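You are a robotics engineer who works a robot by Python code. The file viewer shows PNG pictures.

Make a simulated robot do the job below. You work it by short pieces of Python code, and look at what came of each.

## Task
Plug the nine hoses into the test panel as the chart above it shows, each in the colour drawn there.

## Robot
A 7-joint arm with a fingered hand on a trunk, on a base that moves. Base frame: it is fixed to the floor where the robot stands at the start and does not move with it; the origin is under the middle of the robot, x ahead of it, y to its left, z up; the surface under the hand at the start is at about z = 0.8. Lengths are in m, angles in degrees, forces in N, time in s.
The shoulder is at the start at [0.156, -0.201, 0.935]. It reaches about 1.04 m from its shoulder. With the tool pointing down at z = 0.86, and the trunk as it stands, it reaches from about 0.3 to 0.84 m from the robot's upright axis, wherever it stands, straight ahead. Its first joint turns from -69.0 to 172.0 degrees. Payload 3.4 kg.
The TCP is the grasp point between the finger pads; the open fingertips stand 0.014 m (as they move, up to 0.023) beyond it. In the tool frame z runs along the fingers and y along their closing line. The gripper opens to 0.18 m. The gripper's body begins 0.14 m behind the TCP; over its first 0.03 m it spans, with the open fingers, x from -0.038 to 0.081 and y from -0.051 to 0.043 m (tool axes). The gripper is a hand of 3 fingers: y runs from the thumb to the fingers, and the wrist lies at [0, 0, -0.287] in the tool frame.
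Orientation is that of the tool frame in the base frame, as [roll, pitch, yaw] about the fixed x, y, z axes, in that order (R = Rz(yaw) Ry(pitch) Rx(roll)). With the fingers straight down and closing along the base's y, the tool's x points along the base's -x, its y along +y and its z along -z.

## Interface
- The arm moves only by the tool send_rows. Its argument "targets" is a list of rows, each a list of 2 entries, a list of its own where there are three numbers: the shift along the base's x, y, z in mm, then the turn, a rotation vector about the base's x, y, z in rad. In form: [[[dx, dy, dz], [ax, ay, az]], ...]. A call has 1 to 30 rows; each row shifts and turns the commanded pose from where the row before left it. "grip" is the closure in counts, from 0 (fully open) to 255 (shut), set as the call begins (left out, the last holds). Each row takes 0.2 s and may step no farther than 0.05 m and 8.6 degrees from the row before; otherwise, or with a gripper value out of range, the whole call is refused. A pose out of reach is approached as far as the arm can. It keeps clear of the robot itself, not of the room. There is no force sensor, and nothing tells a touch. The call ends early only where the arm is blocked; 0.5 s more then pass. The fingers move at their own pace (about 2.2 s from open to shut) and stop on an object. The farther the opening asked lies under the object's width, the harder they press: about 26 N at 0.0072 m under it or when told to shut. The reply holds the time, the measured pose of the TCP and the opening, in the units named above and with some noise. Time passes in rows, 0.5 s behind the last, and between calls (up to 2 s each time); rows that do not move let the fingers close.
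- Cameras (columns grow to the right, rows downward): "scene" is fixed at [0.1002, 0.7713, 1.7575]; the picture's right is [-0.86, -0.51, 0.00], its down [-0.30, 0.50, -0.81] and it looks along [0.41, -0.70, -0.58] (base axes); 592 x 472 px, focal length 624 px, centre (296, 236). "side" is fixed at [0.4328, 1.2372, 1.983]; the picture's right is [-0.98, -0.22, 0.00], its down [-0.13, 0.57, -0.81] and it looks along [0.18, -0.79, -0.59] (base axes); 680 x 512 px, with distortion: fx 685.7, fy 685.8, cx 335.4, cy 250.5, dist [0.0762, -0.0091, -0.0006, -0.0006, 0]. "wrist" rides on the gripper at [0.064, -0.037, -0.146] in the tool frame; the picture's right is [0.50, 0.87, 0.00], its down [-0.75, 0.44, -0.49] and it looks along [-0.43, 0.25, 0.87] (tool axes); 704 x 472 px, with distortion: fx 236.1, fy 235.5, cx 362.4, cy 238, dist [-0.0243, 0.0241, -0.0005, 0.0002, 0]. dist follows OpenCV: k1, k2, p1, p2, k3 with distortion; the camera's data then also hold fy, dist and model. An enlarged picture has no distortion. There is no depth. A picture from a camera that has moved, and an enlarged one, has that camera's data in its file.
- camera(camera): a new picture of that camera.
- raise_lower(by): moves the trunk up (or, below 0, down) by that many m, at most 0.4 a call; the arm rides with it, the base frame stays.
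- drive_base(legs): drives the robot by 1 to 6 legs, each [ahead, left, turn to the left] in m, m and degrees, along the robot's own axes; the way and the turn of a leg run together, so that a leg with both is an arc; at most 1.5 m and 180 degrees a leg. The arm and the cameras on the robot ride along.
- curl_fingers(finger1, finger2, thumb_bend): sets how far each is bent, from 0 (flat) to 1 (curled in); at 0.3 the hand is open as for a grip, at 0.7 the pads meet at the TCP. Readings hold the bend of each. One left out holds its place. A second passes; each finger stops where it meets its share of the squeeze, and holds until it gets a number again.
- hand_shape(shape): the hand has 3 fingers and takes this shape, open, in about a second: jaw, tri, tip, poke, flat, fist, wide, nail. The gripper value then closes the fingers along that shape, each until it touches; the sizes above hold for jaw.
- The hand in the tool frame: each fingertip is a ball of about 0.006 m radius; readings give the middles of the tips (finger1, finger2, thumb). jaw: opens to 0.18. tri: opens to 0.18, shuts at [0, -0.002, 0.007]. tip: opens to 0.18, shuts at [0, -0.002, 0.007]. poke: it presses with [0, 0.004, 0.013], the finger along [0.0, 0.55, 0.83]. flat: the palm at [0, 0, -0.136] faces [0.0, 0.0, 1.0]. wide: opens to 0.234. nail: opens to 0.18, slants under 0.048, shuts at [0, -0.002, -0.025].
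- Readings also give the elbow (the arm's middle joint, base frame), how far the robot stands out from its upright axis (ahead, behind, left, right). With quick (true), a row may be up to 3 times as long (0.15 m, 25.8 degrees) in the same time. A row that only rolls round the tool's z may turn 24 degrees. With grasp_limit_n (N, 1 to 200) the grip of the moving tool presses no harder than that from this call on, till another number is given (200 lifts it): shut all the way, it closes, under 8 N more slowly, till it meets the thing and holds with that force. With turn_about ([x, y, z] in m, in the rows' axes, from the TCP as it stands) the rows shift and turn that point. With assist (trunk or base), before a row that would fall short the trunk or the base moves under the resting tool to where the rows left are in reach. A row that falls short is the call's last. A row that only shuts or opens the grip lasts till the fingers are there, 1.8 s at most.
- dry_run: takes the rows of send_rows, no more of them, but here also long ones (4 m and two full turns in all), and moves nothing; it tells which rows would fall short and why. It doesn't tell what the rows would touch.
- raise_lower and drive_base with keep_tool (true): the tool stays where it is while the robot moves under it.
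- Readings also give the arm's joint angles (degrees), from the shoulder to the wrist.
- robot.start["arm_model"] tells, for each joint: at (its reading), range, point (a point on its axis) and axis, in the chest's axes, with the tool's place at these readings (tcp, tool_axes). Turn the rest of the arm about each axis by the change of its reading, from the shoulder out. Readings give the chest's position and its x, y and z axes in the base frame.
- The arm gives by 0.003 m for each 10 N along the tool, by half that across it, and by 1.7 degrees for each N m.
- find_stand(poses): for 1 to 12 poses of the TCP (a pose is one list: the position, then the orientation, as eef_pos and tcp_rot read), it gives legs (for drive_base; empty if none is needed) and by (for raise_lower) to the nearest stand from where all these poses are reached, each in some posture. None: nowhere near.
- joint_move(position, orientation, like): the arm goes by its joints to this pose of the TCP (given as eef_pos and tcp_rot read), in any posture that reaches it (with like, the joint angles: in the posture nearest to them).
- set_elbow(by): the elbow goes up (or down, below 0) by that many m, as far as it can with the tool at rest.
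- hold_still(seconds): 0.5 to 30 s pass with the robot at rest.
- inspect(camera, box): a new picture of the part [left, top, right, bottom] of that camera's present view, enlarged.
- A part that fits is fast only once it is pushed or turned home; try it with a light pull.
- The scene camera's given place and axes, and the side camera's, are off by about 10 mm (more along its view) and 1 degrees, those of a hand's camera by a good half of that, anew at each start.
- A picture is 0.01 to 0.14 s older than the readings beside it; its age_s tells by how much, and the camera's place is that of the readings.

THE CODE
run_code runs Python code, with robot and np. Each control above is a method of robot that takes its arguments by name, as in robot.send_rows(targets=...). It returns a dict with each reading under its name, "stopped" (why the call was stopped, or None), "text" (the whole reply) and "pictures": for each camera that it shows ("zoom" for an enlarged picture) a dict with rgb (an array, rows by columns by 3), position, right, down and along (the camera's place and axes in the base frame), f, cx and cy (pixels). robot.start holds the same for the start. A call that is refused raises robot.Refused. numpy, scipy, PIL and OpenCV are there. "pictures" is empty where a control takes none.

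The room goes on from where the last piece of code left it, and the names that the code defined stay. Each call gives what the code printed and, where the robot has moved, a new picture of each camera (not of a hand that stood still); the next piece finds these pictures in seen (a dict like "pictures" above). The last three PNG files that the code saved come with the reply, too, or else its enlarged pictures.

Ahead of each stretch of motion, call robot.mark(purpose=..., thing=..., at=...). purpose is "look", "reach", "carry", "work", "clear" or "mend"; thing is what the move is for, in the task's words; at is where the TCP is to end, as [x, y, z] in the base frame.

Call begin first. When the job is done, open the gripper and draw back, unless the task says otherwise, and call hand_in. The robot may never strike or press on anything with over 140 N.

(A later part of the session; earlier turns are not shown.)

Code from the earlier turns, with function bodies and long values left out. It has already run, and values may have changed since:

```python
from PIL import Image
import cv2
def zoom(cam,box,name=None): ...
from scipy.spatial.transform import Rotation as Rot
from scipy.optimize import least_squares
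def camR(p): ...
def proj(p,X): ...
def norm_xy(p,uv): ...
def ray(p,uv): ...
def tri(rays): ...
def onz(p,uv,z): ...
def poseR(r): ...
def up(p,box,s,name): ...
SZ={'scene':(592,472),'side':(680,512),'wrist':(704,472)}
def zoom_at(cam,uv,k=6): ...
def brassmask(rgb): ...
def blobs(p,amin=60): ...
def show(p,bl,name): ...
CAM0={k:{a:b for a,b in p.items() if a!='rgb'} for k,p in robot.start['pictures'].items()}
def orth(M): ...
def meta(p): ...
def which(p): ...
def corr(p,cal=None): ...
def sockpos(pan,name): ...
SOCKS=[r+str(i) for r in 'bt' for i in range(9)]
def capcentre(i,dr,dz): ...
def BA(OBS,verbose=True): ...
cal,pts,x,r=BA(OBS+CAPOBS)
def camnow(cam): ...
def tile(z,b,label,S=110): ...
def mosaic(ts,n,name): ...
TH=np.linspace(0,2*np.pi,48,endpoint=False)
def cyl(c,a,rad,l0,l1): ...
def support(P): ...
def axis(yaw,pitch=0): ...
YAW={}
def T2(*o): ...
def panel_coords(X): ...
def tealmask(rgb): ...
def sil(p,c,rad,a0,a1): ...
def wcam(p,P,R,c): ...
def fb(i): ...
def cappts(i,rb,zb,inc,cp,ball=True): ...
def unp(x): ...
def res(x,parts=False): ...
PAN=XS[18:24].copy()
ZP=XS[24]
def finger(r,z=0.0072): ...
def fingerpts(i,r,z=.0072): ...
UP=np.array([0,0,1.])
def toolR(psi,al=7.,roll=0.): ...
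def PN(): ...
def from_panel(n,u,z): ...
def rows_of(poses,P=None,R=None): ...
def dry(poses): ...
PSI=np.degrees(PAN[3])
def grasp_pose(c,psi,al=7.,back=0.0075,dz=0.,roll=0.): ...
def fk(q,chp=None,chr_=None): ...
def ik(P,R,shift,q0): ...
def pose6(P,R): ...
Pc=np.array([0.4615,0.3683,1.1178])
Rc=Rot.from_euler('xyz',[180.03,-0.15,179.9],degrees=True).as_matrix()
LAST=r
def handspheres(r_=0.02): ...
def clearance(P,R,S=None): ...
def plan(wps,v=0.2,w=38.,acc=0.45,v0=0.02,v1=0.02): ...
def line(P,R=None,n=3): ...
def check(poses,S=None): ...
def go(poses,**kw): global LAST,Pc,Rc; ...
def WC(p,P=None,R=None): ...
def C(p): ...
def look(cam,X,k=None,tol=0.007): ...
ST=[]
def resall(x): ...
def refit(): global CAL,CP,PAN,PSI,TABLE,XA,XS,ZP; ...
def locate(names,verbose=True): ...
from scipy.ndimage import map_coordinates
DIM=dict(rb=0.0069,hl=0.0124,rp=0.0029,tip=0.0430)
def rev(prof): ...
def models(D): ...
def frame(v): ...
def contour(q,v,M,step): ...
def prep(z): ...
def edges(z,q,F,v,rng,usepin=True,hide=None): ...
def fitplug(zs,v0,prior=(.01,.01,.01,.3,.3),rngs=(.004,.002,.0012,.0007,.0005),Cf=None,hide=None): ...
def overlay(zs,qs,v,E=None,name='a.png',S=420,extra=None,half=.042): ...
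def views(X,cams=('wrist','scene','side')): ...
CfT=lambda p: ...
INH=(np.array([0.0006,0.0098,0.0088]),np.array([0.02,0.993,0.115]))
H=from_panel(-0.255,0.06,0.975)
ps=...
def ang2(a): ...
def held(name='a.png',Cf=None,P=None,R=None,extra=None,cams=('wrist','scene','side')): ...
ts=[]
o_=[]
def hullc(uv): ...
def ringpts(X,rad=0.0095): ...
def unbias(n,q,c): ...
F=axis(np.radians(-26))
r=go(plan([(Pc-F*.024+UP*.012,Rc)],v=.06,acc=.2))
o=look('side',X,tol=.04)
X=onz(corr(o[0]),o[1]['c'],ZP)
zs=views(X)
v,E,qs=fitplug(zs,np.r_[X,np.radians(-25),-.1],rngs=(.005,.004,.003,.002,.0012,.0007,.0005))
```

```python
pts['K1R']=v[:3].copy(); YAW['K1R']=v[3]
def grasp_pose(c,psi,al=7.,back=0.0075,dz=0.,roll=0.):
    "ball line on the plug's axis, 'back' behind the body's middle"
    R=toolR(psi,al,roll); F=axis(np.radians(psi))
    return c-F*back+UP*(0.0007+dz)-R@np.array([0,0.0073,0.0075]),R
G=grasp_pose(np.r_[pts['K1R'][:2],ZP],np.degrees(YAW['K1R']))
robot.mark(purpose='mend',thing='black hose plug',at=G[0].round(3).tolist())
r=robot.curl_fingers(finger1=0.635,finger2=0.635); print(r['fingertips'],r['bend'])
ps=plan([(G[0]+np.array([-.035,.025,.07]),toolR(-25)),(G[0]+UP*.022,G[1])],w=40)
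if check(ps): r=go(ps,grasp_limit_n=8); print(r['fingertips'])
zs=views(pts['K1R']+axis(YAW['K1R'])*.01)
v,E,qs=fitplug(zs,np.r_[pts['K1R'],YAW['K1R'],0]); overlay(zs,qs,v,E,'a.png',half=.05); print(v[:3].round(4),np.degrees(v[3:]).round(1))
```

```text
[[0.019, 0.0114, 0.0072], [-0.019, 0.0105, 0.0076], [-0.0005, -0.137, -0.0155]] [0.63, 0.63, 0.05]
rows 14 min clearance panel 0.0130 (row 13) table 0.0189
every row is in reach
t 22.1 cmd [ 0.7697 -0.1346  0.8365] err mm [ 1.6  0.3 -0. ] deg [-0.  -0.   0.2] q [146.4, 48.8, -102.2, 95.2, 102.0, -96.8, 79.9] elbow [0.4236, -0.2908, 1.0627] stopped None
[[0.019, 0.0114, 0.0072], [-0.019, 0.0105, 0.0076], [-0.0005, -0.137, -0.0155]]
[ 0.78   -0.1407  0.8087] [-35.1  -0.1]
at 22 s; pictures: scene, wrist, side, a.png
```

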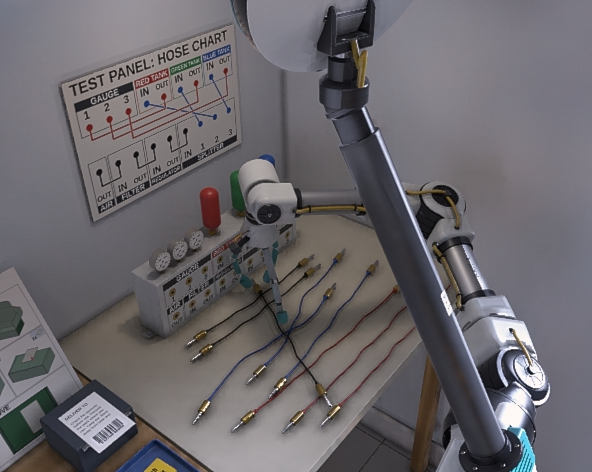

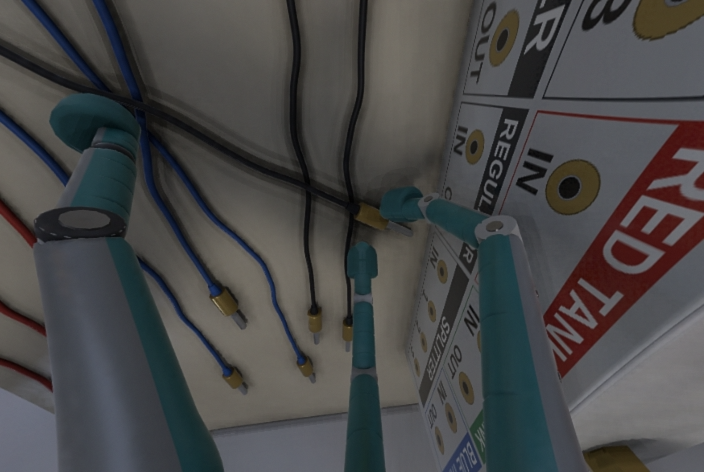

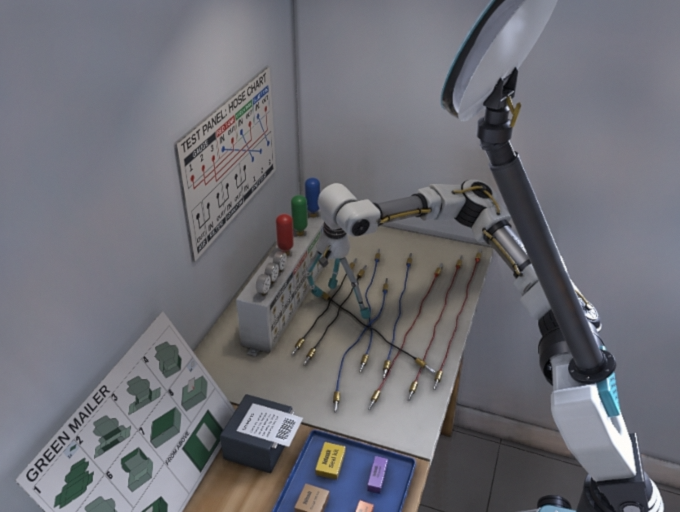

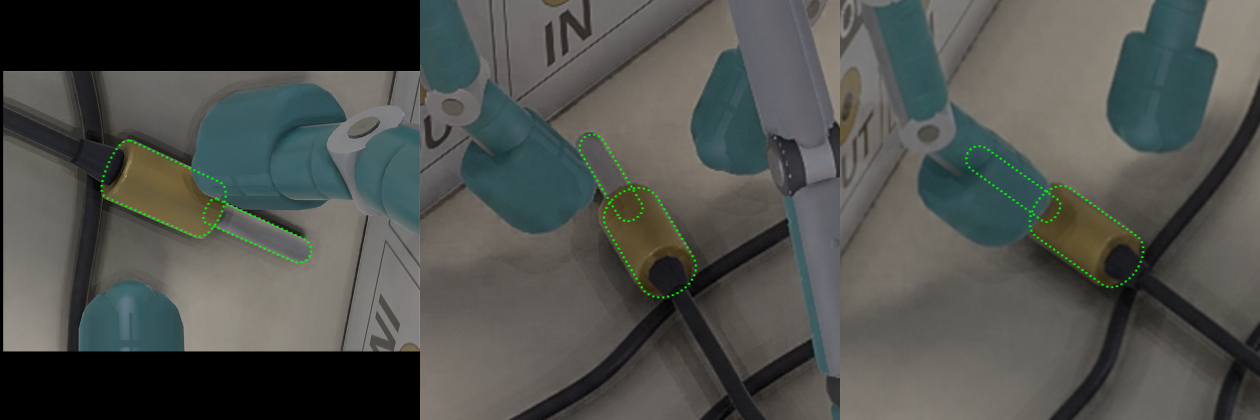

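```python
RING=0.0095
def ring_edges(z,q,F,X,rng):
    P3=ringpts(X,RING); uv=proj(q,P3); c=proj(q,X)[0]; t=np.roll(uv,-1,0)-np.roll(uv,1,0); nr=np.c_[t[:,1],-t[:,0]]; nr/=np.linalg.norm(nr,axis=1)[:,None]; nr*=np.sign(((uv-c)*nr).sum(1))[:,None]
    ppm=q['f']/((X-q['position'])@q['along']); n=max(3,rng*ppm); off=np.arange(-n-1,n+1.01,.5); H,W=F['br'].shape; out=[]
    for p3,u,nn in zip(P3,uv,nr):
        if not(n+2<u[0]<W-n-3 and n+2<u[1]<H-n-3): continue
        S=u+off[:,None]*nn; pr=map_coordinates(F['br'],[S[:,1],S[:,0]],order=1); g=pr[:-4]-pr[4:]; j=g.argmax()
        if g[j]<.06 or j in(0,len(g)-1): continue
        w_=np.clip(g[max(0,j-3):j+4]-.5*g[j],0,None); e=u+(off[2:-2][max(0,j-3):j+4]@w_/w_.sum())*nn
        if F['teal'][int(e[1]),int(e[0])]<5: continue
        out.append((p3,e,nn))
    return out,ppm
def sockviews(names,cam='wrist'):
    out=[]; p=C(CAM0[cam]); W,H=SZ[cam]
    for n in names:
        X=sockpos(PAN,n); d=(X-p['position'])@p['along']
        if d<.04: continue
        uv=proj(p,X)[0]
        if not(5<uv[0]<W-5 and 5<uv[1]<H-5): continue
        z=zoom_at(cam,uv,6 if cam!='wrist' else float(np.clip(d*32,2.5,6))); out.append((n,z,prep(z)))
    return out
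def near(k=8):
    p=WC(CAM0['wrist'])['position']; return sorted(SOCKS,key=lambda n:np.linalg.norm(sockpos(PAN,n)-(p+Pc)/2))[:k]
USED=set()
def locate(names=None,verbose=True,fitr=False):
    V=sockviews(names or [n for n in near(10) if n not in USED]); x=np.zeros(7)
    if not V: return Pc.copy(),Rc.copy()
    pose=lambda x:(Pc+x[:3],Rot.from_rotvec(x[3:6]).as_matrix()@Rc)
    for rng in(.003,.0015,.0007,.0005):
        A=[]
        for n,z,F in V:
            X=sockpos(PAN,n); es,ppm=ring_edges(z,WC(z,*pose(x)),F,X,rng)
            if len(es)>=14: A.append((n,z,X,*[np.array([e[k] for e in es]) for k in range(3)],ppm))
        def f(x): return np.concatenate([((proj(WC(z,*pose(x)),X+(P3-X)*(1+x[6]))-e)*nn).sum(1)/ppm/.0003 for n,z,X,P3,e,nn,ppm in A]+[x[:3]/.0015,x[3:6]/.002,[x[6]/(.2 if fitr else .001)]])
        s=least_squares(f,x,loss='soft_l1',x_scale=.001); x=s.x
    if verbose: print('hand off by',(x[:3]*1000).round(1),np.degrees(x[3:6]).round(2),[(a[0],len(a[3])) for a in A],'res mm',(np.median(np.abs(s.fun[:-7]))*.3).round(2) if A else None,RING*(1+x[6]) if fitr else '')
    return pose(x)
Pt,Rt=locate(fitr=True)
```

```text
hand off by [ 1.4 -0.6 -0.4] [-0.2  -0.03  0.24] [('t3', 48), ('b3', 48), ('b2', 48), ('b5', 48)] res mm 0.03 0.009460119950069446
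at 22 s; pictures: 273_zoom.png, 274_zoom.png, 275_zoom.png
```

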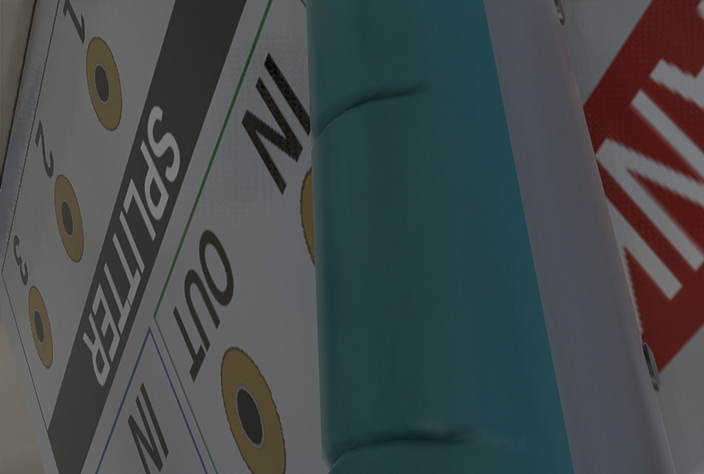

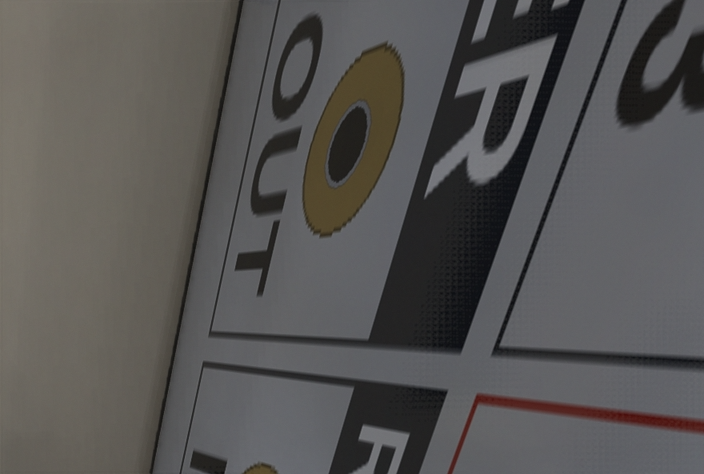

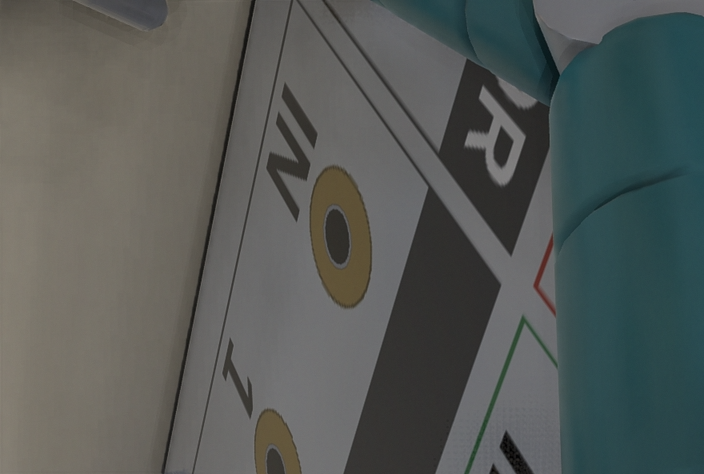

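```python
CfT=lambda p:WC(p,Pt,Rt) if which(p)=='wrist' else corr(p)
v,E,qs=fitplug(zs,np.r_[pts['K1R'][:2],ZP,YAW['K1R'],0],prior=(.01,.01,.0003,.3,.1),Cf=CfT); print(v[:3].round(4),np.degrees(v[3:]).round(1))
def cmd_for(P,R):
    "commanded pose that should put the true hand at P,R"
    return P-(Pt-Pc), R
G=grasp_pose(np.r_[v[:2],ZP],np.degrees(v[3]),dz=-.0003); G=cmd_for(*G)
robot.mark(purpose='reach',thing='black hose plug',at=G[0].round(3).tolist())
r=go(plan([(G[0]+UP*.01,G[1]),G],v=0.06,v1=0.008,acc=0.2)); print(r['fingertips'])
r=robot.curl_fingers(finger1=0.69,finger2=0.69); print(r['fingertips'],r['bend'],r['stopped'])
Pt,Rt=locate()
INH=(np.array([0,0.012,0.0088]),np.array([0,0.993,0.12]))
v,ih=held(Cf=CfT,P=Pt,R=Rt)
```

```text
[ 0.7813 -0.1411  0.8087] [-34.9  -0.2]
t 23.5 cmd [ 0.767  -0.1316  0.8146] err mm [ 1.1 -0.9  1.9] deg [-0.2  0.1  0.2] q [144.1, 49.7, -102.6, 97.4, 100.7, -94.8, 80.6] elbow [0.4194, -0.2952, 1.051] stopped None
[[0.019, 0.0114, 0.0072], [-0.019, 0.0105, 0.0076], [-0.0005, -0.1377, -0.0147]]
[[0.0071, 0.0044, 0.0088], [-0.0178, 0.0091, 0.0088], [-0.0005, -0.1377, -0.0147]] [0.69, 0.64, 0.05] None
hand off by [ 1.  -1.2  2.1] [-0.37 -0.03  0.22] [('t3', 48), ('t4', 48), ('b3', 48), ('b2', 48), ('b5', 34)] res mm 0.05 
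held [ 0.7788 -0.1451  0.8089] [-29.   -2.3] [85, 48, 21] in hand [-3.9 14.7  9.8] [0.098 0.981 0.165]
at 25 s; pictures: scene, wrist, side, a.png
```

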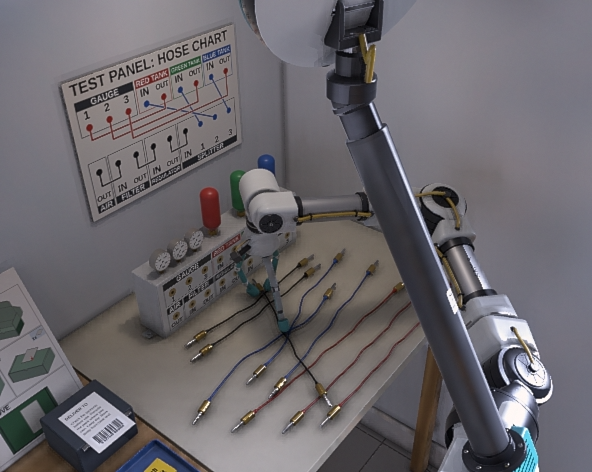

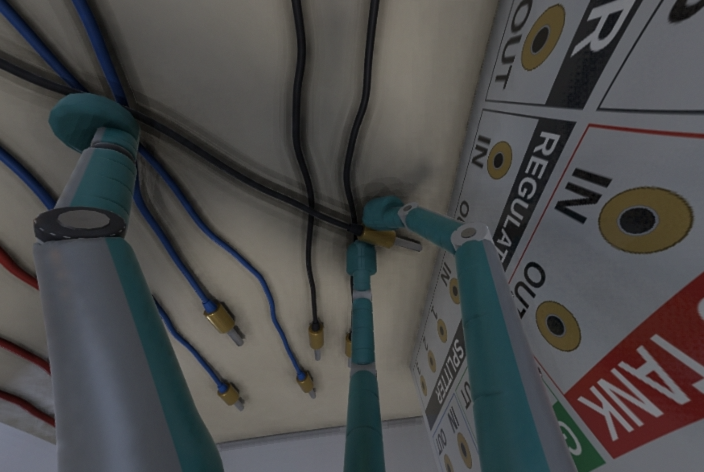

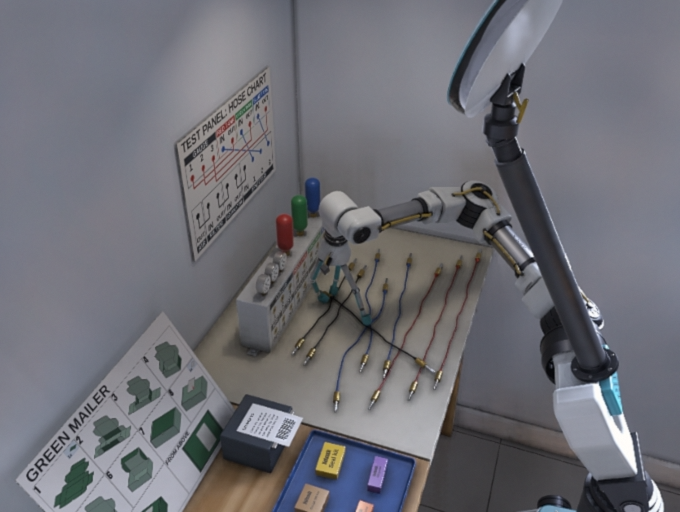

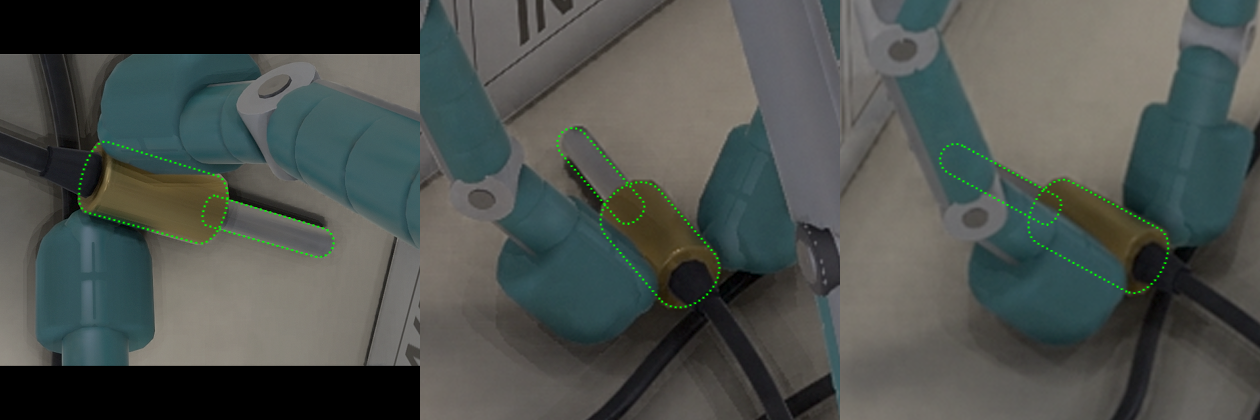

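```python
ZP=0.8086; TABLE=ZP-.007; INH=ih
def pose_for(sock,stand,ih=None,off=np.zeros(3)):
    "true hand pose that puts the pin's tip 'stand' before the socket, along its axis"
    c,a=ih or INH; N,U=PN(); a=a/np.linalg.norm(a)
    ex=np.array([1.,0,0]); ex=ex-a*(ex@a); ex/=np.linalg.norm(ex)
    R=np.c_[-U,N,np.cross(-U,N)]@np.c_[ex,a,np.cross(ex,a)].T
    return sockpos(PAN,sock)-N*stand+off-R@(c+a*DIM['tip']),R
P_,R_=pose_for('b5',.011); P_=P_-np.array([.001,-.0008,0])
robot.mark(purpose='carry',thing='black hose plug',at=P_.round(3).tolist())
ps=plan([(Pc+np.array([-.001,0,.014]),Rc),(P_-PN()[0]*.004,R_),(P_,R_)],v=.09,w=25,v0=.015,acc=.25)
if check(ps): r=go(ps); print(r['fingertips'],r['bend'])
def measure(sock,name='a.png'):
    global Pt,Rt,INH
    Pt,Rt=locate(); X=sockpos(PAN,sock); N,U=PN()
    v,ih=held(name,Cf=CfT,P=Pt,R=Rt,extra=[X]); INH=ih; a=axis(v[3],v[4]); d=v[:3]+a*DIM['tip']-X
    print('tip in/right/up mm',np.round([d@N*1000,d@U*1000,d[2]*1000],1),'yaw,pitch',np.round([np.degrees(v[3])-PSI,np.degrees(v[4])],1)); return v
v=measure('b5')
```

```text
rows 8 min clearance panel 0.0168 (row 0) table 0.0022
every row is in reach
t 27.5 cmd [ 0.7622 -0.1685  0.849 ] err mm [ 1.4 -0.1  1.5] deg [-0.4  0.1  0. ] q [145.2, 54.9, -99.3, 98.1, 99.4, -96.3, 54.6] elbow [0.3949, -0.3193, 1.0508] stopped None
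[[0.0084, 0.006, 0.0071], [-0.0139, 0.0074, 0.0089], [-0.0005, -0.1377, -0.0147]] [0.67, 0.65, 0.05]
hand off by [ 0.6 -0.3  0.2] [-0.45  0.02  0.1 ] [('t4', 48), ('t5', 15), ('t3', 48), ('b4', 48), ('b5', 48), ('t6', 48), ('b3', 48), ('b6', 48), ('b2', 48)] res mm 0.04 
held [ 0.7787 -0.1746  0.8412] [-16.5   1.4] [89, 28, 36] in hand [-2.3 15.1 10.7] [-0.074  0.987  0.143]
tip in/right/up mm [-11.3   5.2   0.5] yaw,pitch [-9.8  1.4]
at 28 s; pictures: scene, wrist, side, a.png
```

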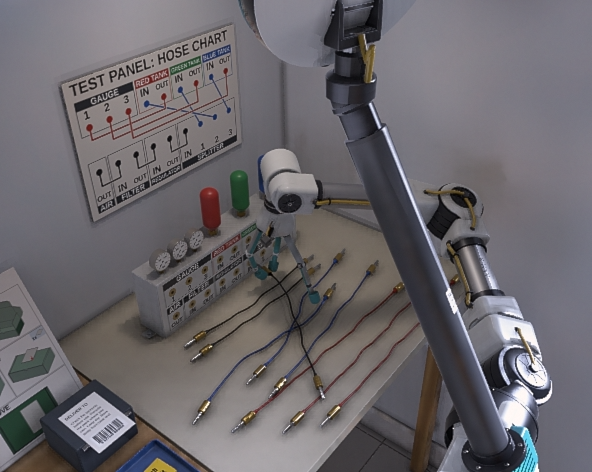

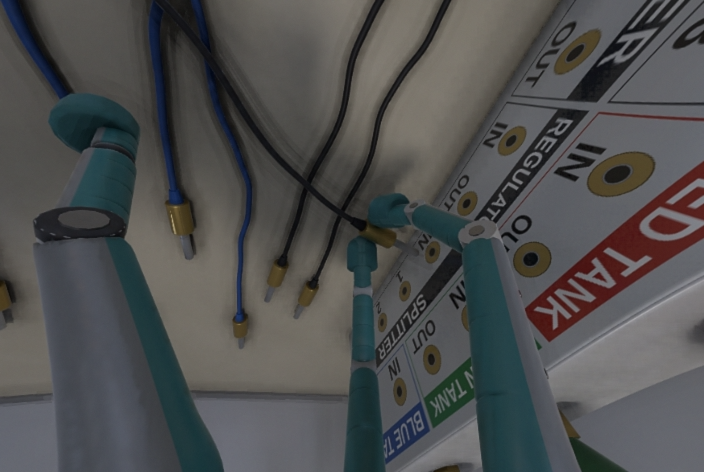

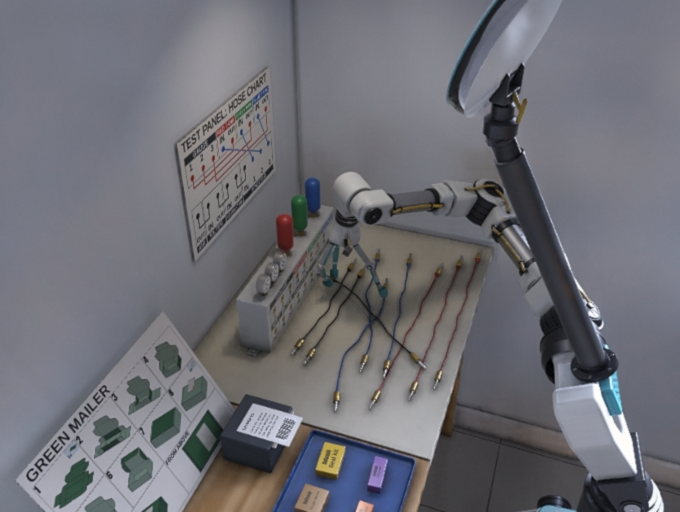

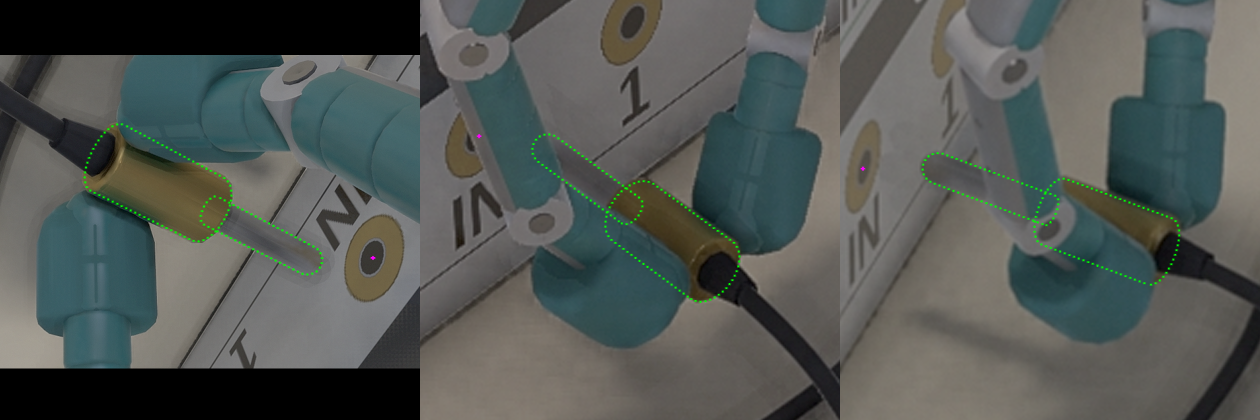

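```python
def cmd_for(P,R):
    E=Rt@Rc.T; return P-(Pt-Pc), E.T@R
P_,R_=cmd_for(*pose_for('b5',.0035))
ps=line(P_,R_,n=3); print([np.round(clearance(*p,handspheres(.014)),4) for p in ps])
r=go(ps); print(r['fingertips'],r['bend'])
v=measure('b5')
```

```text
[array([0.0386, 0.0302]), array([0.037 , 0.0304]), array([0.0314, 0.0305])]
t 28.7 cmd [ 0.7685 -0.1741  0.8499] err mm [-0.  -0.1  1. ] deg [-0.   0.1 -0.1] q [144.0, 54.6, -97.7, 94.4, 100.9, -96.6, 42.2] elbow [0.4007, -0.3168, 1.047] stopped None
[[0.0109, 0.0065, 0.0072], [-0.0138, 0.0073, 0.0086], [-0.0005, -0.1377, -0.0147]] [0.67, 0.66, 0.05]
hand off by [ 0.6 -0.4  0.3] [-0.19 -0.01  0.06] [('t4', 32), ('t5', 36), ('t3', 48), ('b4', 29), ('t6', 48), ('b5', 43), ('b3', 48), ('b6', 48)] res mm 0.04 
held [ 0.7853 -0.1778  0.8416] [-12.    1.1] [85, 19, 34] in hand [-2.7 14.9 10.8] [-0.165  0.979  0.122]
tip in/right/up mm [-3.9  4.3  0.7] yaw,pitch [-5.3  1.1]
at 29 s; pictures: scene, wrist, side, a.png
```

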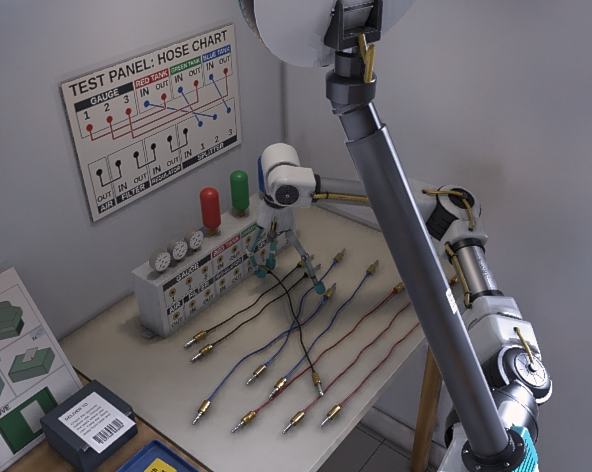

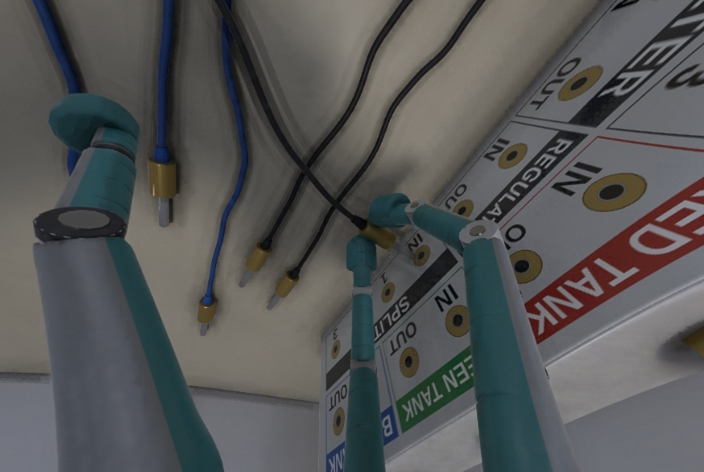

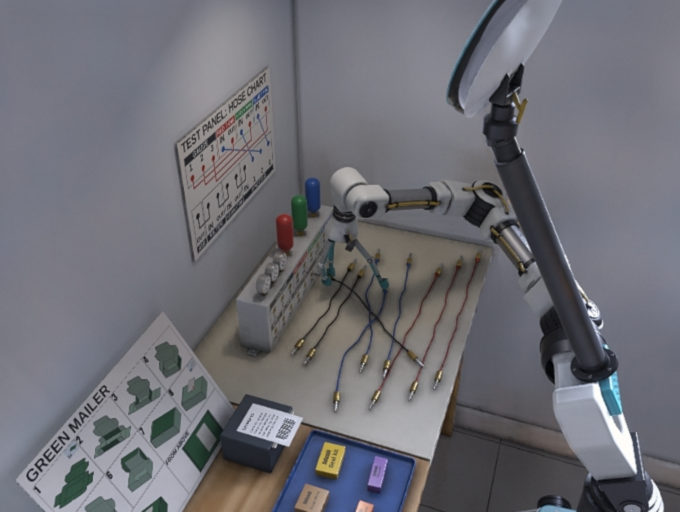

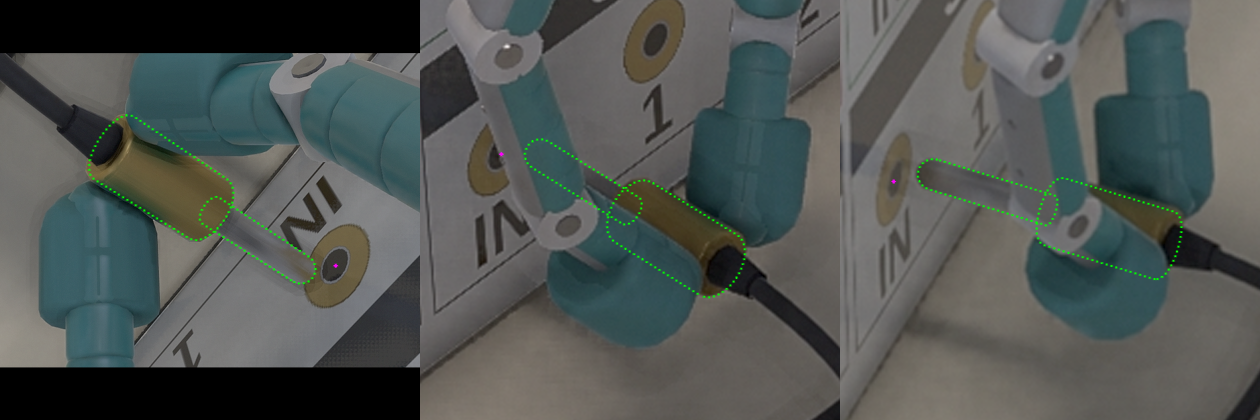

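```python
N,U=PN()
P1=Pc-U*.0042-UP*.0005+N*.001
r=go(line(P1,n=2)+[(P1+N*.003,Rc),(P1+N*.006,Rc),(P1+N*.009,Rc)]); print(r['fingertips'],r['bend'])
def inside(X): return (X-PAN[:3])@PN()[0]>-0.0012
def held(name='a.png',Cf=None,P=None,R=None,extra=None,cams=('wrist','scene','side')):
    P=Pc if P is None else P; R=Rc if R is None else R
    c=P+R@INH[0]; a=R@INH[1]; zs=views(c+a*.013,cams)
    v,E,qs=fitplug(zs,np.r_[c,ang2(a)],Cf=Cf,hide=inside); overlay(zs,qs,v,E,name,extra=extra)
    ih=((v[:3]-P)@R,axis(v[3],v[4])@R); print('held',v[:3].round(4),np.degrees(v[3:]).round(1),[len(e[0]) for e in E],'in hand',(ih[0]*1000).round(1),ih[1].round(3)); return v,ih
v=measure('b5')
```

```text
t 30.6 cmd [ 0.7789 -0.1711  0.8494] err mm [-0.2 -0.6  0.4] deg [-0.   0.2 -0.1] q [145.8, 52.9, -99.9, 92.3, 101.8, -95.7, 41.4] elbow [0.407, -0.3102, 1.0516] stopped None
[[0.0109, 0.0065, 0.0072], [-0.0138, 0.0073, 0.0086], [-0.0005, -0.1377, -0.0147]] [0.67, 0.66, 0.05]
hand off by [ 0.8 -0.2 -0.3] [-0.21  0.01  0.04] [('t4', 19), ('t5', 48), ('t3', 48), ('b4', 25), ('t6', 48), ('b5', 42), ('b3', 48), ('b6', 36)] res mm 0.04 
held [ 0.7956 -0.1744  0.8414] [-12.3   1.7] [67, 20, 23] in hand [-2.3 14.7  9.9] [-0.17   0.979  0.111]
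tip in/right/up mm [ 5.8 -0.1  1. ] yaw,pitch [-5.6  1.7]
at 31 s; pictures: scene, wrist, side, a.png
```

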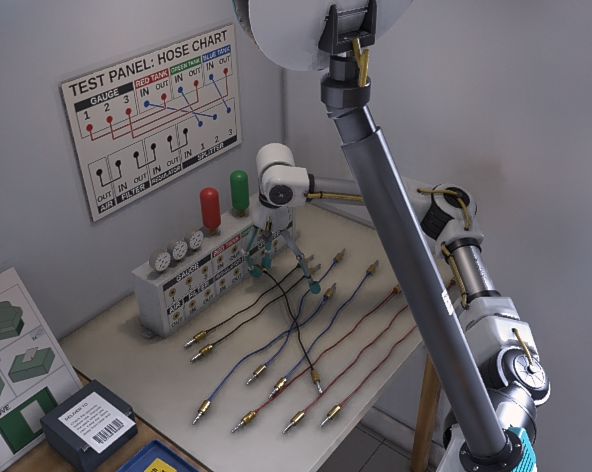

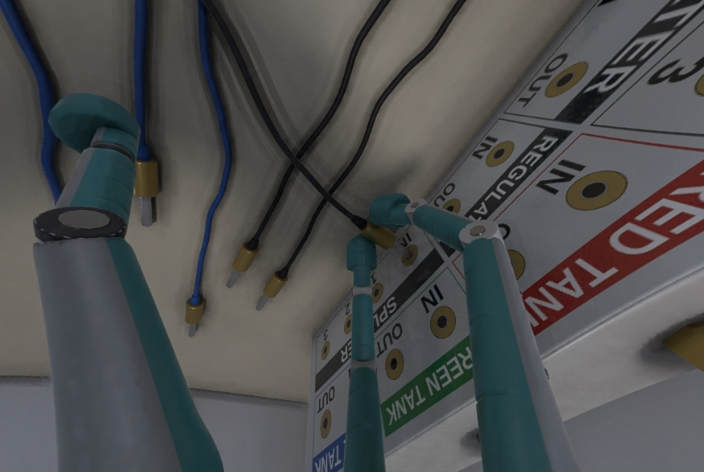

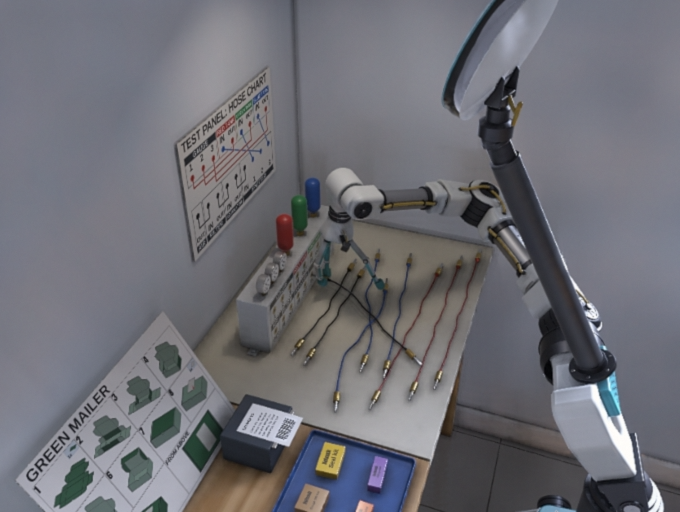

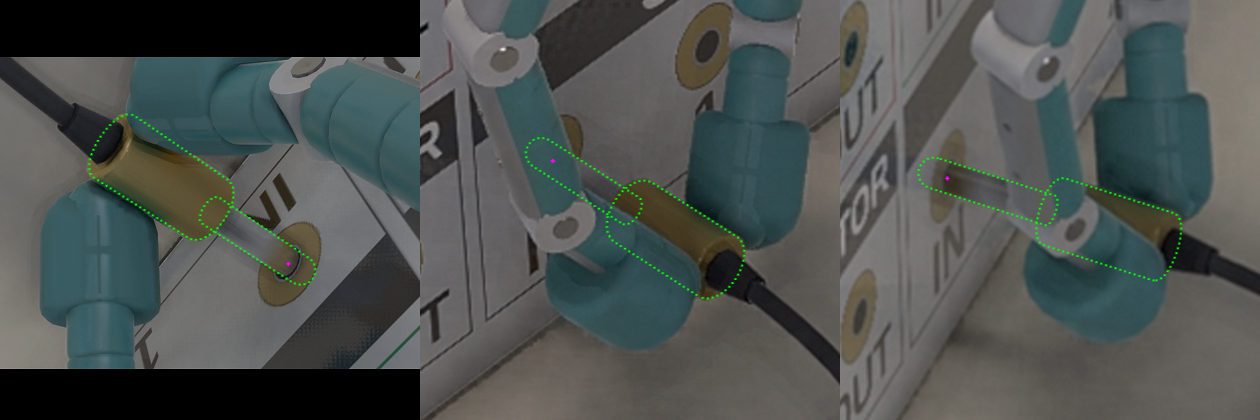

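```python
def pinch_pt():
    "point of the plug's axis between the tips, tool frame"
    t=np.mean(LAST['fingertips'][:2],0); c,a=INH; return c+a*((t-c)@a)
def axial_pose(sock,gap,al=8.2):
    "commanded pose with the pinch on the socket's axis and the body 'gap' before the panel"
    N,U=PN(); p=pinch_pt(); c,a=INH; L=(c-p)@a+DIM['hl']; R=toolR(PSI,al)
    return cmd_for(sockpos(PAN,sock)-N*(L+gap)-R@p,R)
A=axial_pose('b5',.015); B=axial_pose('b5',.003)
ps=line(*A,n=3)+[(A[0]+(B[0]-A[0])*t,B[1]) for t in(.34,.67,1)]; print([np.round(clearance(*p,handspheres(.014))[0],4) for p in ps])
r=go(ps); print(r['fingertips'],r['bend'])
INH=(INH[0],Rc.T@N); v=measure('b5')
```

```text
[np.float64(0.0198), np.float64(0.0182), np.float64(0.0165), np.float64(0.0124), np.float64(0.0085), np.float64(0.0045)]
t 32.5 cmd [ 0.7986 -0.1778  0.8499] err mm [-0.8  0.7  2. ] deg [-0.1 -0.   0.3] q [144.7, 50.4, -99.8, 87.4, 100.7, -95.9, 42.6] elbow [0.4188, -0.2976, 1.0542] stopped None
[[0.0098, 0.0029, 0.0093], [-0.0131, 0.0069, 0.0082], [-0.0005, -0.1377, -0.0147]] [0.68, 0.66, 0.05]
hand off by [0.2 0.2 0.7] [-0.23 -0.11  0.43] [('t4', 18), ('t5', 48), ('t3', 48), ('b4', 48), ('t6', 34), ('b5', 42), ('b3', 48), ('t7', 33)] res mm 0.04 
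held [ 0.8142 -0.1807  0.8398] [-7.2 -0.1] [11, 1, 0] in hand [-1.4 13.9 13. ] [-0.016  0.989  0.147]
tip in/right/up mm [25.3  0.3 -2. ] yaw,pitch [-0.5 -0.1]
at 33 s; pictures: scene, wrist, side, a.png
```

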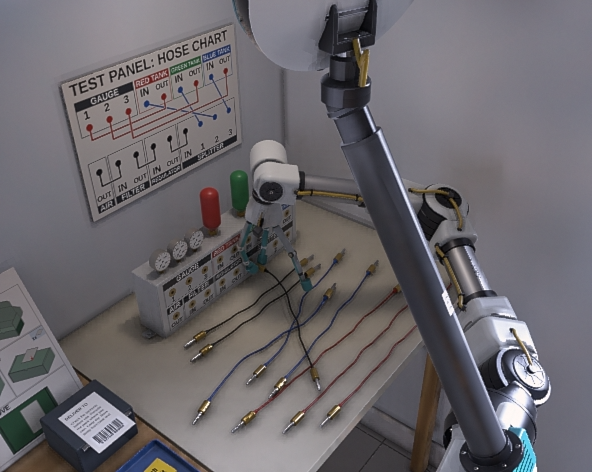

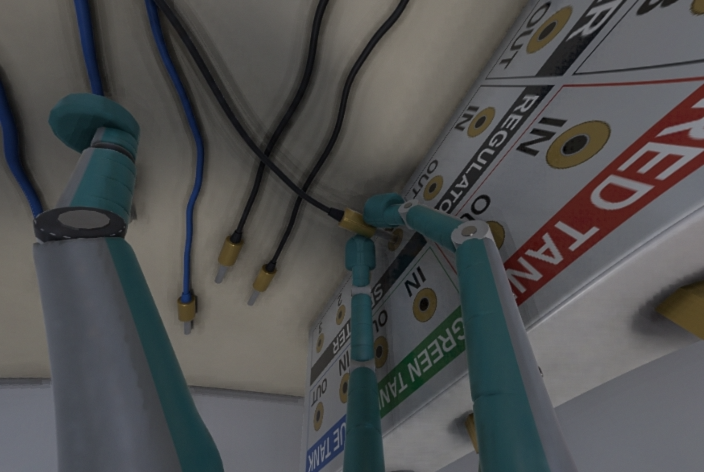

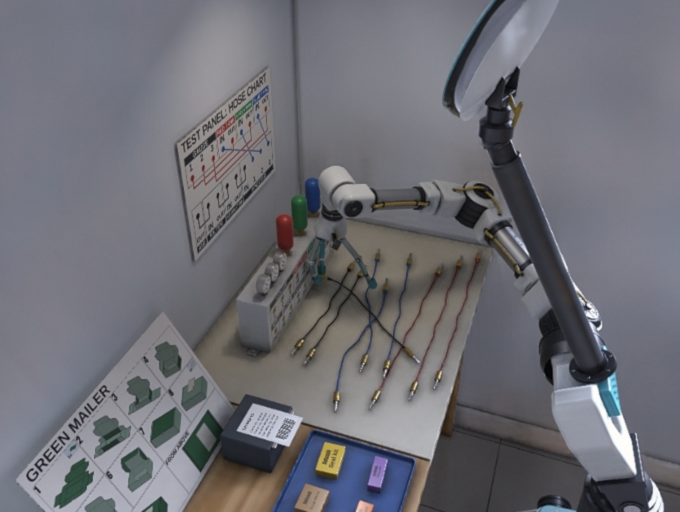

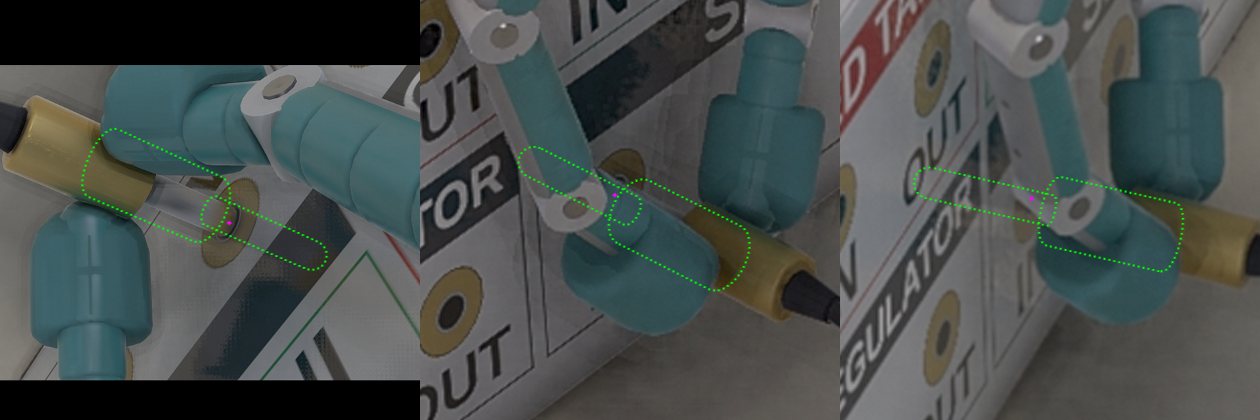

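```python
def seated(sock,name='a.png',cams=('wrist','scene','side'),gaps=np.arange(0,.03,.002),verbose=True):
    "pose of a plug that stands in a socket"
    X=sockpos(PAN,sock); N,U=PN(); zs=views(X-N*.02,cams); Fs=[prep(z) for z in zs]; qs=[CfT(z) for z in zs]; sc=[]
    for g in gaps:
        v=np.r_[X-N*(g+DIM['hl']),PAN[3],0]; s=0
        for z,q,F in zip(zs,qs,Fs):
            m=np.zeros(F['br'].shape,np.uint8); cv2.fillConvexPoly(m,cv2.convexHull(proj(q,models(DIM)[0]@frame(v).T+v[:3]).astype(np.int32)),1)
            cv2.fillConvexPoly(m,cv2.convexHull(proj(q,ringpts(X)).astype(np.int32)),0)
            s+=(F['br'][m>0]>.2).sum()/(q['f']/((X-q['position'])@q['along']))**2
        sc.append(s)
    g=gaps[int(np.argmax(sc))]
    v,E,qs=fitplug(zs,np.r_[X-N*(g+DIM['hl']),PAN[3],0],prior=(.01,.005,.002,.15,.15),Cf=CfT,hide=inside,rngs=(.003,.002,.0012,.0007)); overlay(zs,qs,v,E,name,extra=[X])
    a=axis(v[3],v[4]); f=v[:3]+a*DIM['hl']-X; gap=-f@N; e=f+a*gap
    if verbose: print(sock,'gap mm %.1f'%(gap*1000),'(coarse %.0f)'%(g*1000),'axis at the face right/up',np.round([e@U*1000,e[2]*1000],1),'yaw,pitch',np.round([np.degrees(v[3])-PSI,np.degrees(v[4])],1),[len(e[0]) for e in E])
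    return v,gap
v,gap=seated('b5')
print('tips true, from the socket',[np.round([(Pt+Rt@np.array(t)-sockpos(PAN,'b5'))@d*1000 for d in(N,U,UP)],1) for t in LAST['fingertips'][:2]])
X=sockpos(PAN,'b5'); z=zoom_at('wrist',proj(WC(CAM0['wrist']),X-N*.012)[0],9); Image.fromarray(np.clip(255*(z['rgb']/255.)**.7,0,255).astype(np.uint8)).save('b.png')
```

```text
b5 gap mm 20.9 (coarse 22) axis at the face right/up [-0.5  1.1] yaw,pitch [1.7 4.4] [79, 27, 26]
tips true, from the socket [array([-28.5, -11.2,   0.2]), array([-24.6,  11.6,   1.8])]
at 33 s; pictures: a.png, b.png
```

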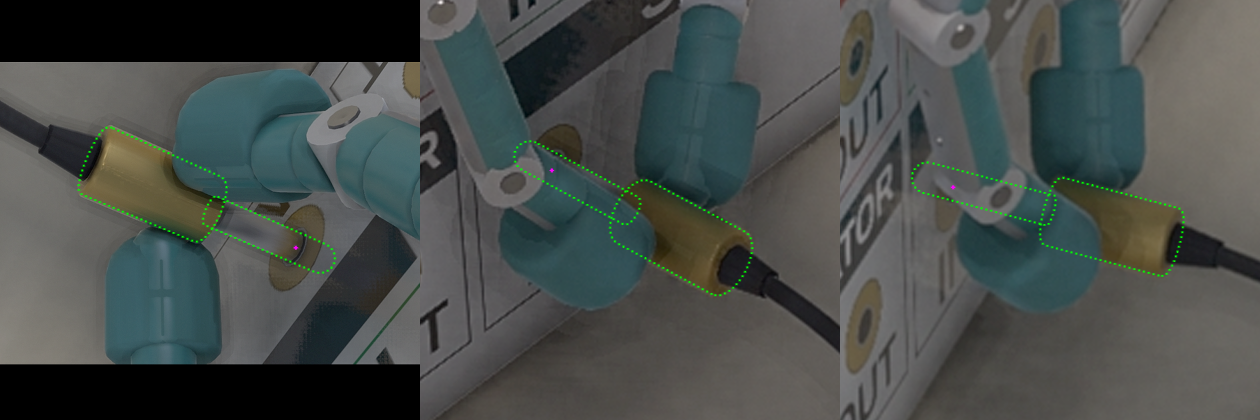

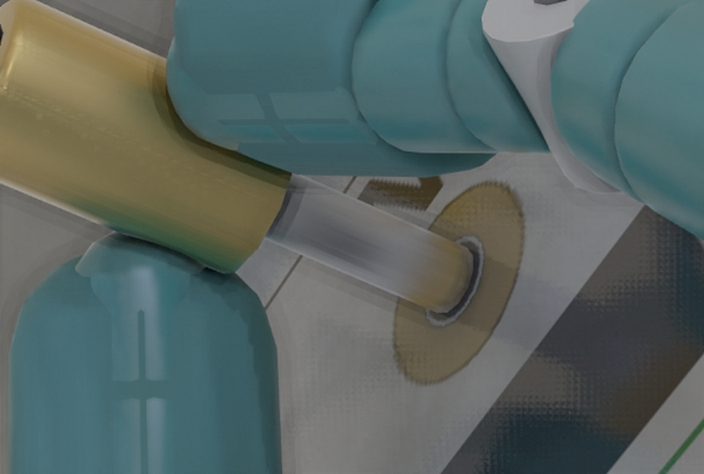

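```python
X=sockpos(PAN,'b5'); BIAS=np.array([0,0,.0011])-U*.0005-N*.0005   # plug fit minus truth, seen on the pin in its hole
a=axis(v[3],v[4]); pin_=v[:3]-BIAS-a*.0075
R_=toolR(PSI+1,8.2); P_,R_=cmd_for(pin_+UP*.0007-R_@np.array([0,.0073,.0075]),R_)
robot.mark(purpose='mend',thing='black hose plug',at=P_.round(3).tolist())
r=robot.curl_fingers(finger1=0.645,finger2=0.645); print(r['fingertips'])
r=go(line(P_,R_,n=3),grasp_limit_n=16)
Pt,Rt=locate(); v,gap=seated('b5')
print('tips true, from the socket',[np.round([(Pt+Rt@np.array(t)-X)@d*1000 for d in(N,U,UP)],1) for t in LAST['fingertips'][:2]])
```

```text
[[0.017, 0.0092, 0.0075], [-0.0166, 0.0105, 0.0075], [-0.0005, -0.1377, -0.0147]]
t 35.4 cmd [ 0.7819 -0.1787  0.8449] err mm [ 1.7 -0.6 -0.6] deg [-0.3 -0.3  0.1] q [144.9, 52.9, -99.5, 91.7, 100.4, -95.8, 44.1] elbow [0.4086, -0.3096, 1.046] stopped None
hand off by [2.3 0.  0. ] [-0.32 -0.34  0.2 ] [('t4', 21), ('t5', 48), ('t3', 48), ('b4', 32), ('t6', 48), ('b5', 43), ('b3', 48), ('b6', 48)] res mm 0.04 
b5 gap mm 21.0 (coarse 20) axis at the face right/up [-0.5  0.8] yaw,pitch [-0.   2.1] [106, 34, 24]
tips true, from the socket [array([-36. , -16.6,  -3. ]), array([-35.3,  17.8,  -2.6])]
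at 35 s; pictures: scene, wrist, side, a.png
```

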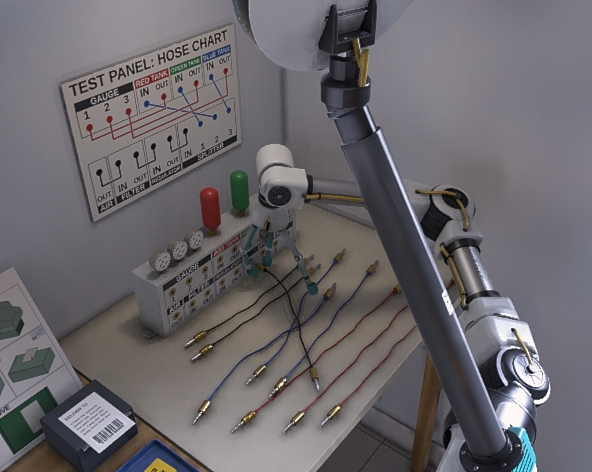

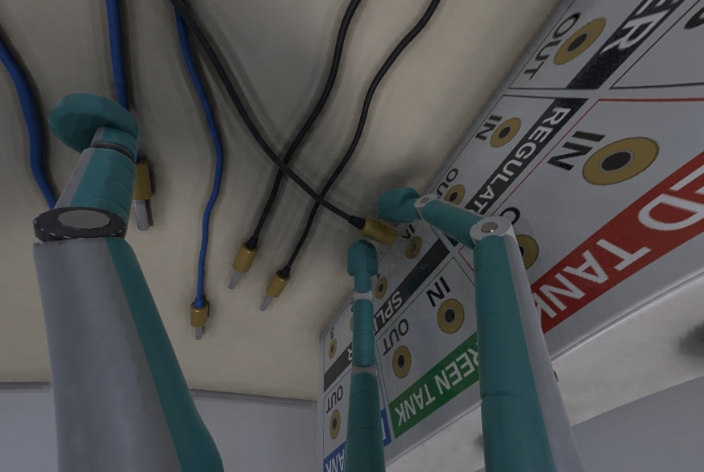

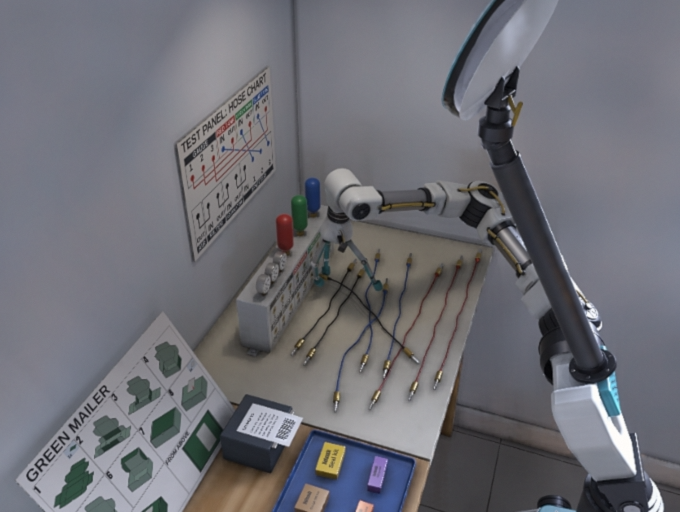

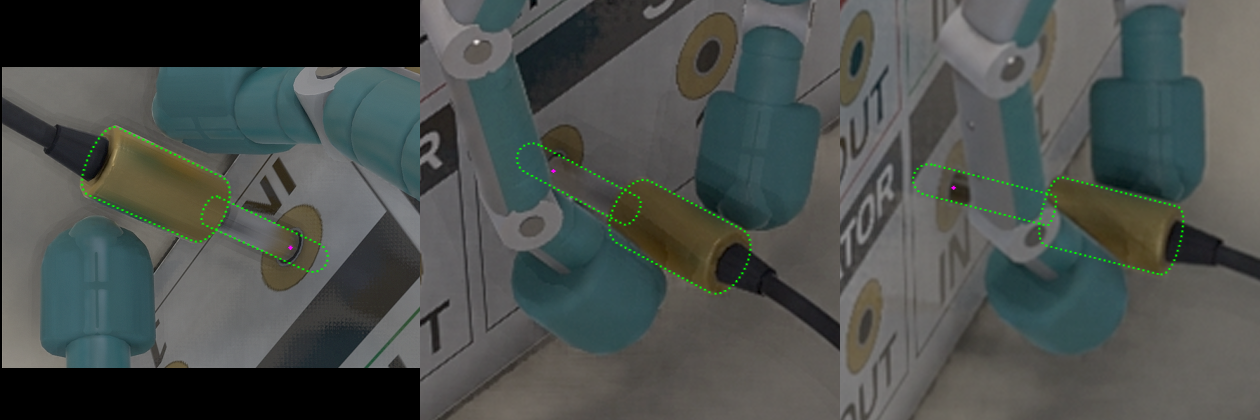

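```python
r=go(line(Pc-N*.003+UP*.002-U*.0004,n=1))
r=robot.curl_fingers(finger1=0.70,finger2=0.70); LAST=r; print(r['fingertips'],r['bend'])
def tips(sock):
    X=sockpos(PAN,sock); N,U=PN(); T=np.array([[(Pt+Rt@np.array(t)-X)@d*1000 for d in(N,U,UP)] for t in LAST['fingertips'][:2]]); print('tips from the socket',T.round(1).tolist()); return T/1000
Pt,Rt=locate(); v,gap=seated('b5'); T=tips('b5')
robot.mark(purpose='work',thing='black hose plug',at=(Pc+N*.021).round(3).tolist())
m=T.mean(0); r=go(line(Pc+N*.010-U*m[1]*.7+UP*.001,n=4)); print(r['fingertips'])
Pt,Rt=locate(); v,gap=seated('b5','b.png'); T=tips('b5')
```

```text
t 36.4 cmd [ 0.779  -0.1779  0.8469] err mm [0.8 0.2 0.2] deg [-0.2 -0.2  0.2] q [145.1, 53.3, -99.4, 92.3, 100.6, -96.1, 44.4] elbow [0.4033, -0.3103, 1.0476] stopped None
[[0.0106, 0.0053, 0.0088], [-0.0102, 0.005, 0.0085], [-0.0005, -0.1377, -0.0147]] [0.67, 0.67, 0.05]
hand off by [ 1.2 -0.4 -0.5] [-0.26 -0.24  0.26] [('t4', 39), ('t5', 35), ('t3', 48), ('b4', 48), ('t6', 48), ('b5', 42), ('b3', 48), ('b6', 48)] res mm 0.04 
b5 gap mm 21.6 (coarse 22) axis at the face right/up [-0.2  0.9] yaw,pitch [1.4 4.9] [68, 18, 22]
tips from the socket [[-44.7, -9.2, -3.3], [-44.7, 11.6, -3.0]]
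t 39.1 cmd [ 0.789  -0.1782  0.8479] err mm [0.1 0.4 1.2] deg [-0.1  0.3  0.1] q [143.8, 51.7, -100.0, 89.4, 100.7, -95.5, 42.9] elbow [0.4104, -0.3032, 1.0551] stopped None
[[0.0107, 0.0046, 0.0086], [-0.0112, 0.0038, 0.0086], [-0.0005, -0.1377, -0.0147]]
hand off by [-0.8 -0.4 -0.1] [-0.21  0.09  0.28] [('t4', 29), ('t5', 48), ('t3', 48), ('b4', 48), ('t6', 48), ('b5', 43), ('b3', 48), ('b6', 48)] res mm 0.04 
b5 gap mm 17.5 (coarse 16) axis at the face right/up [-0.4  1. ] yaw,pitch [-0.5  0.9] [60, 15, 17]
tips from the socket [[-37.5, -9.9, -1.7], [-37.9, 12.0, -1.9]]
at 39 s; pictures: scene, wrist, side, a.png, b.png
```

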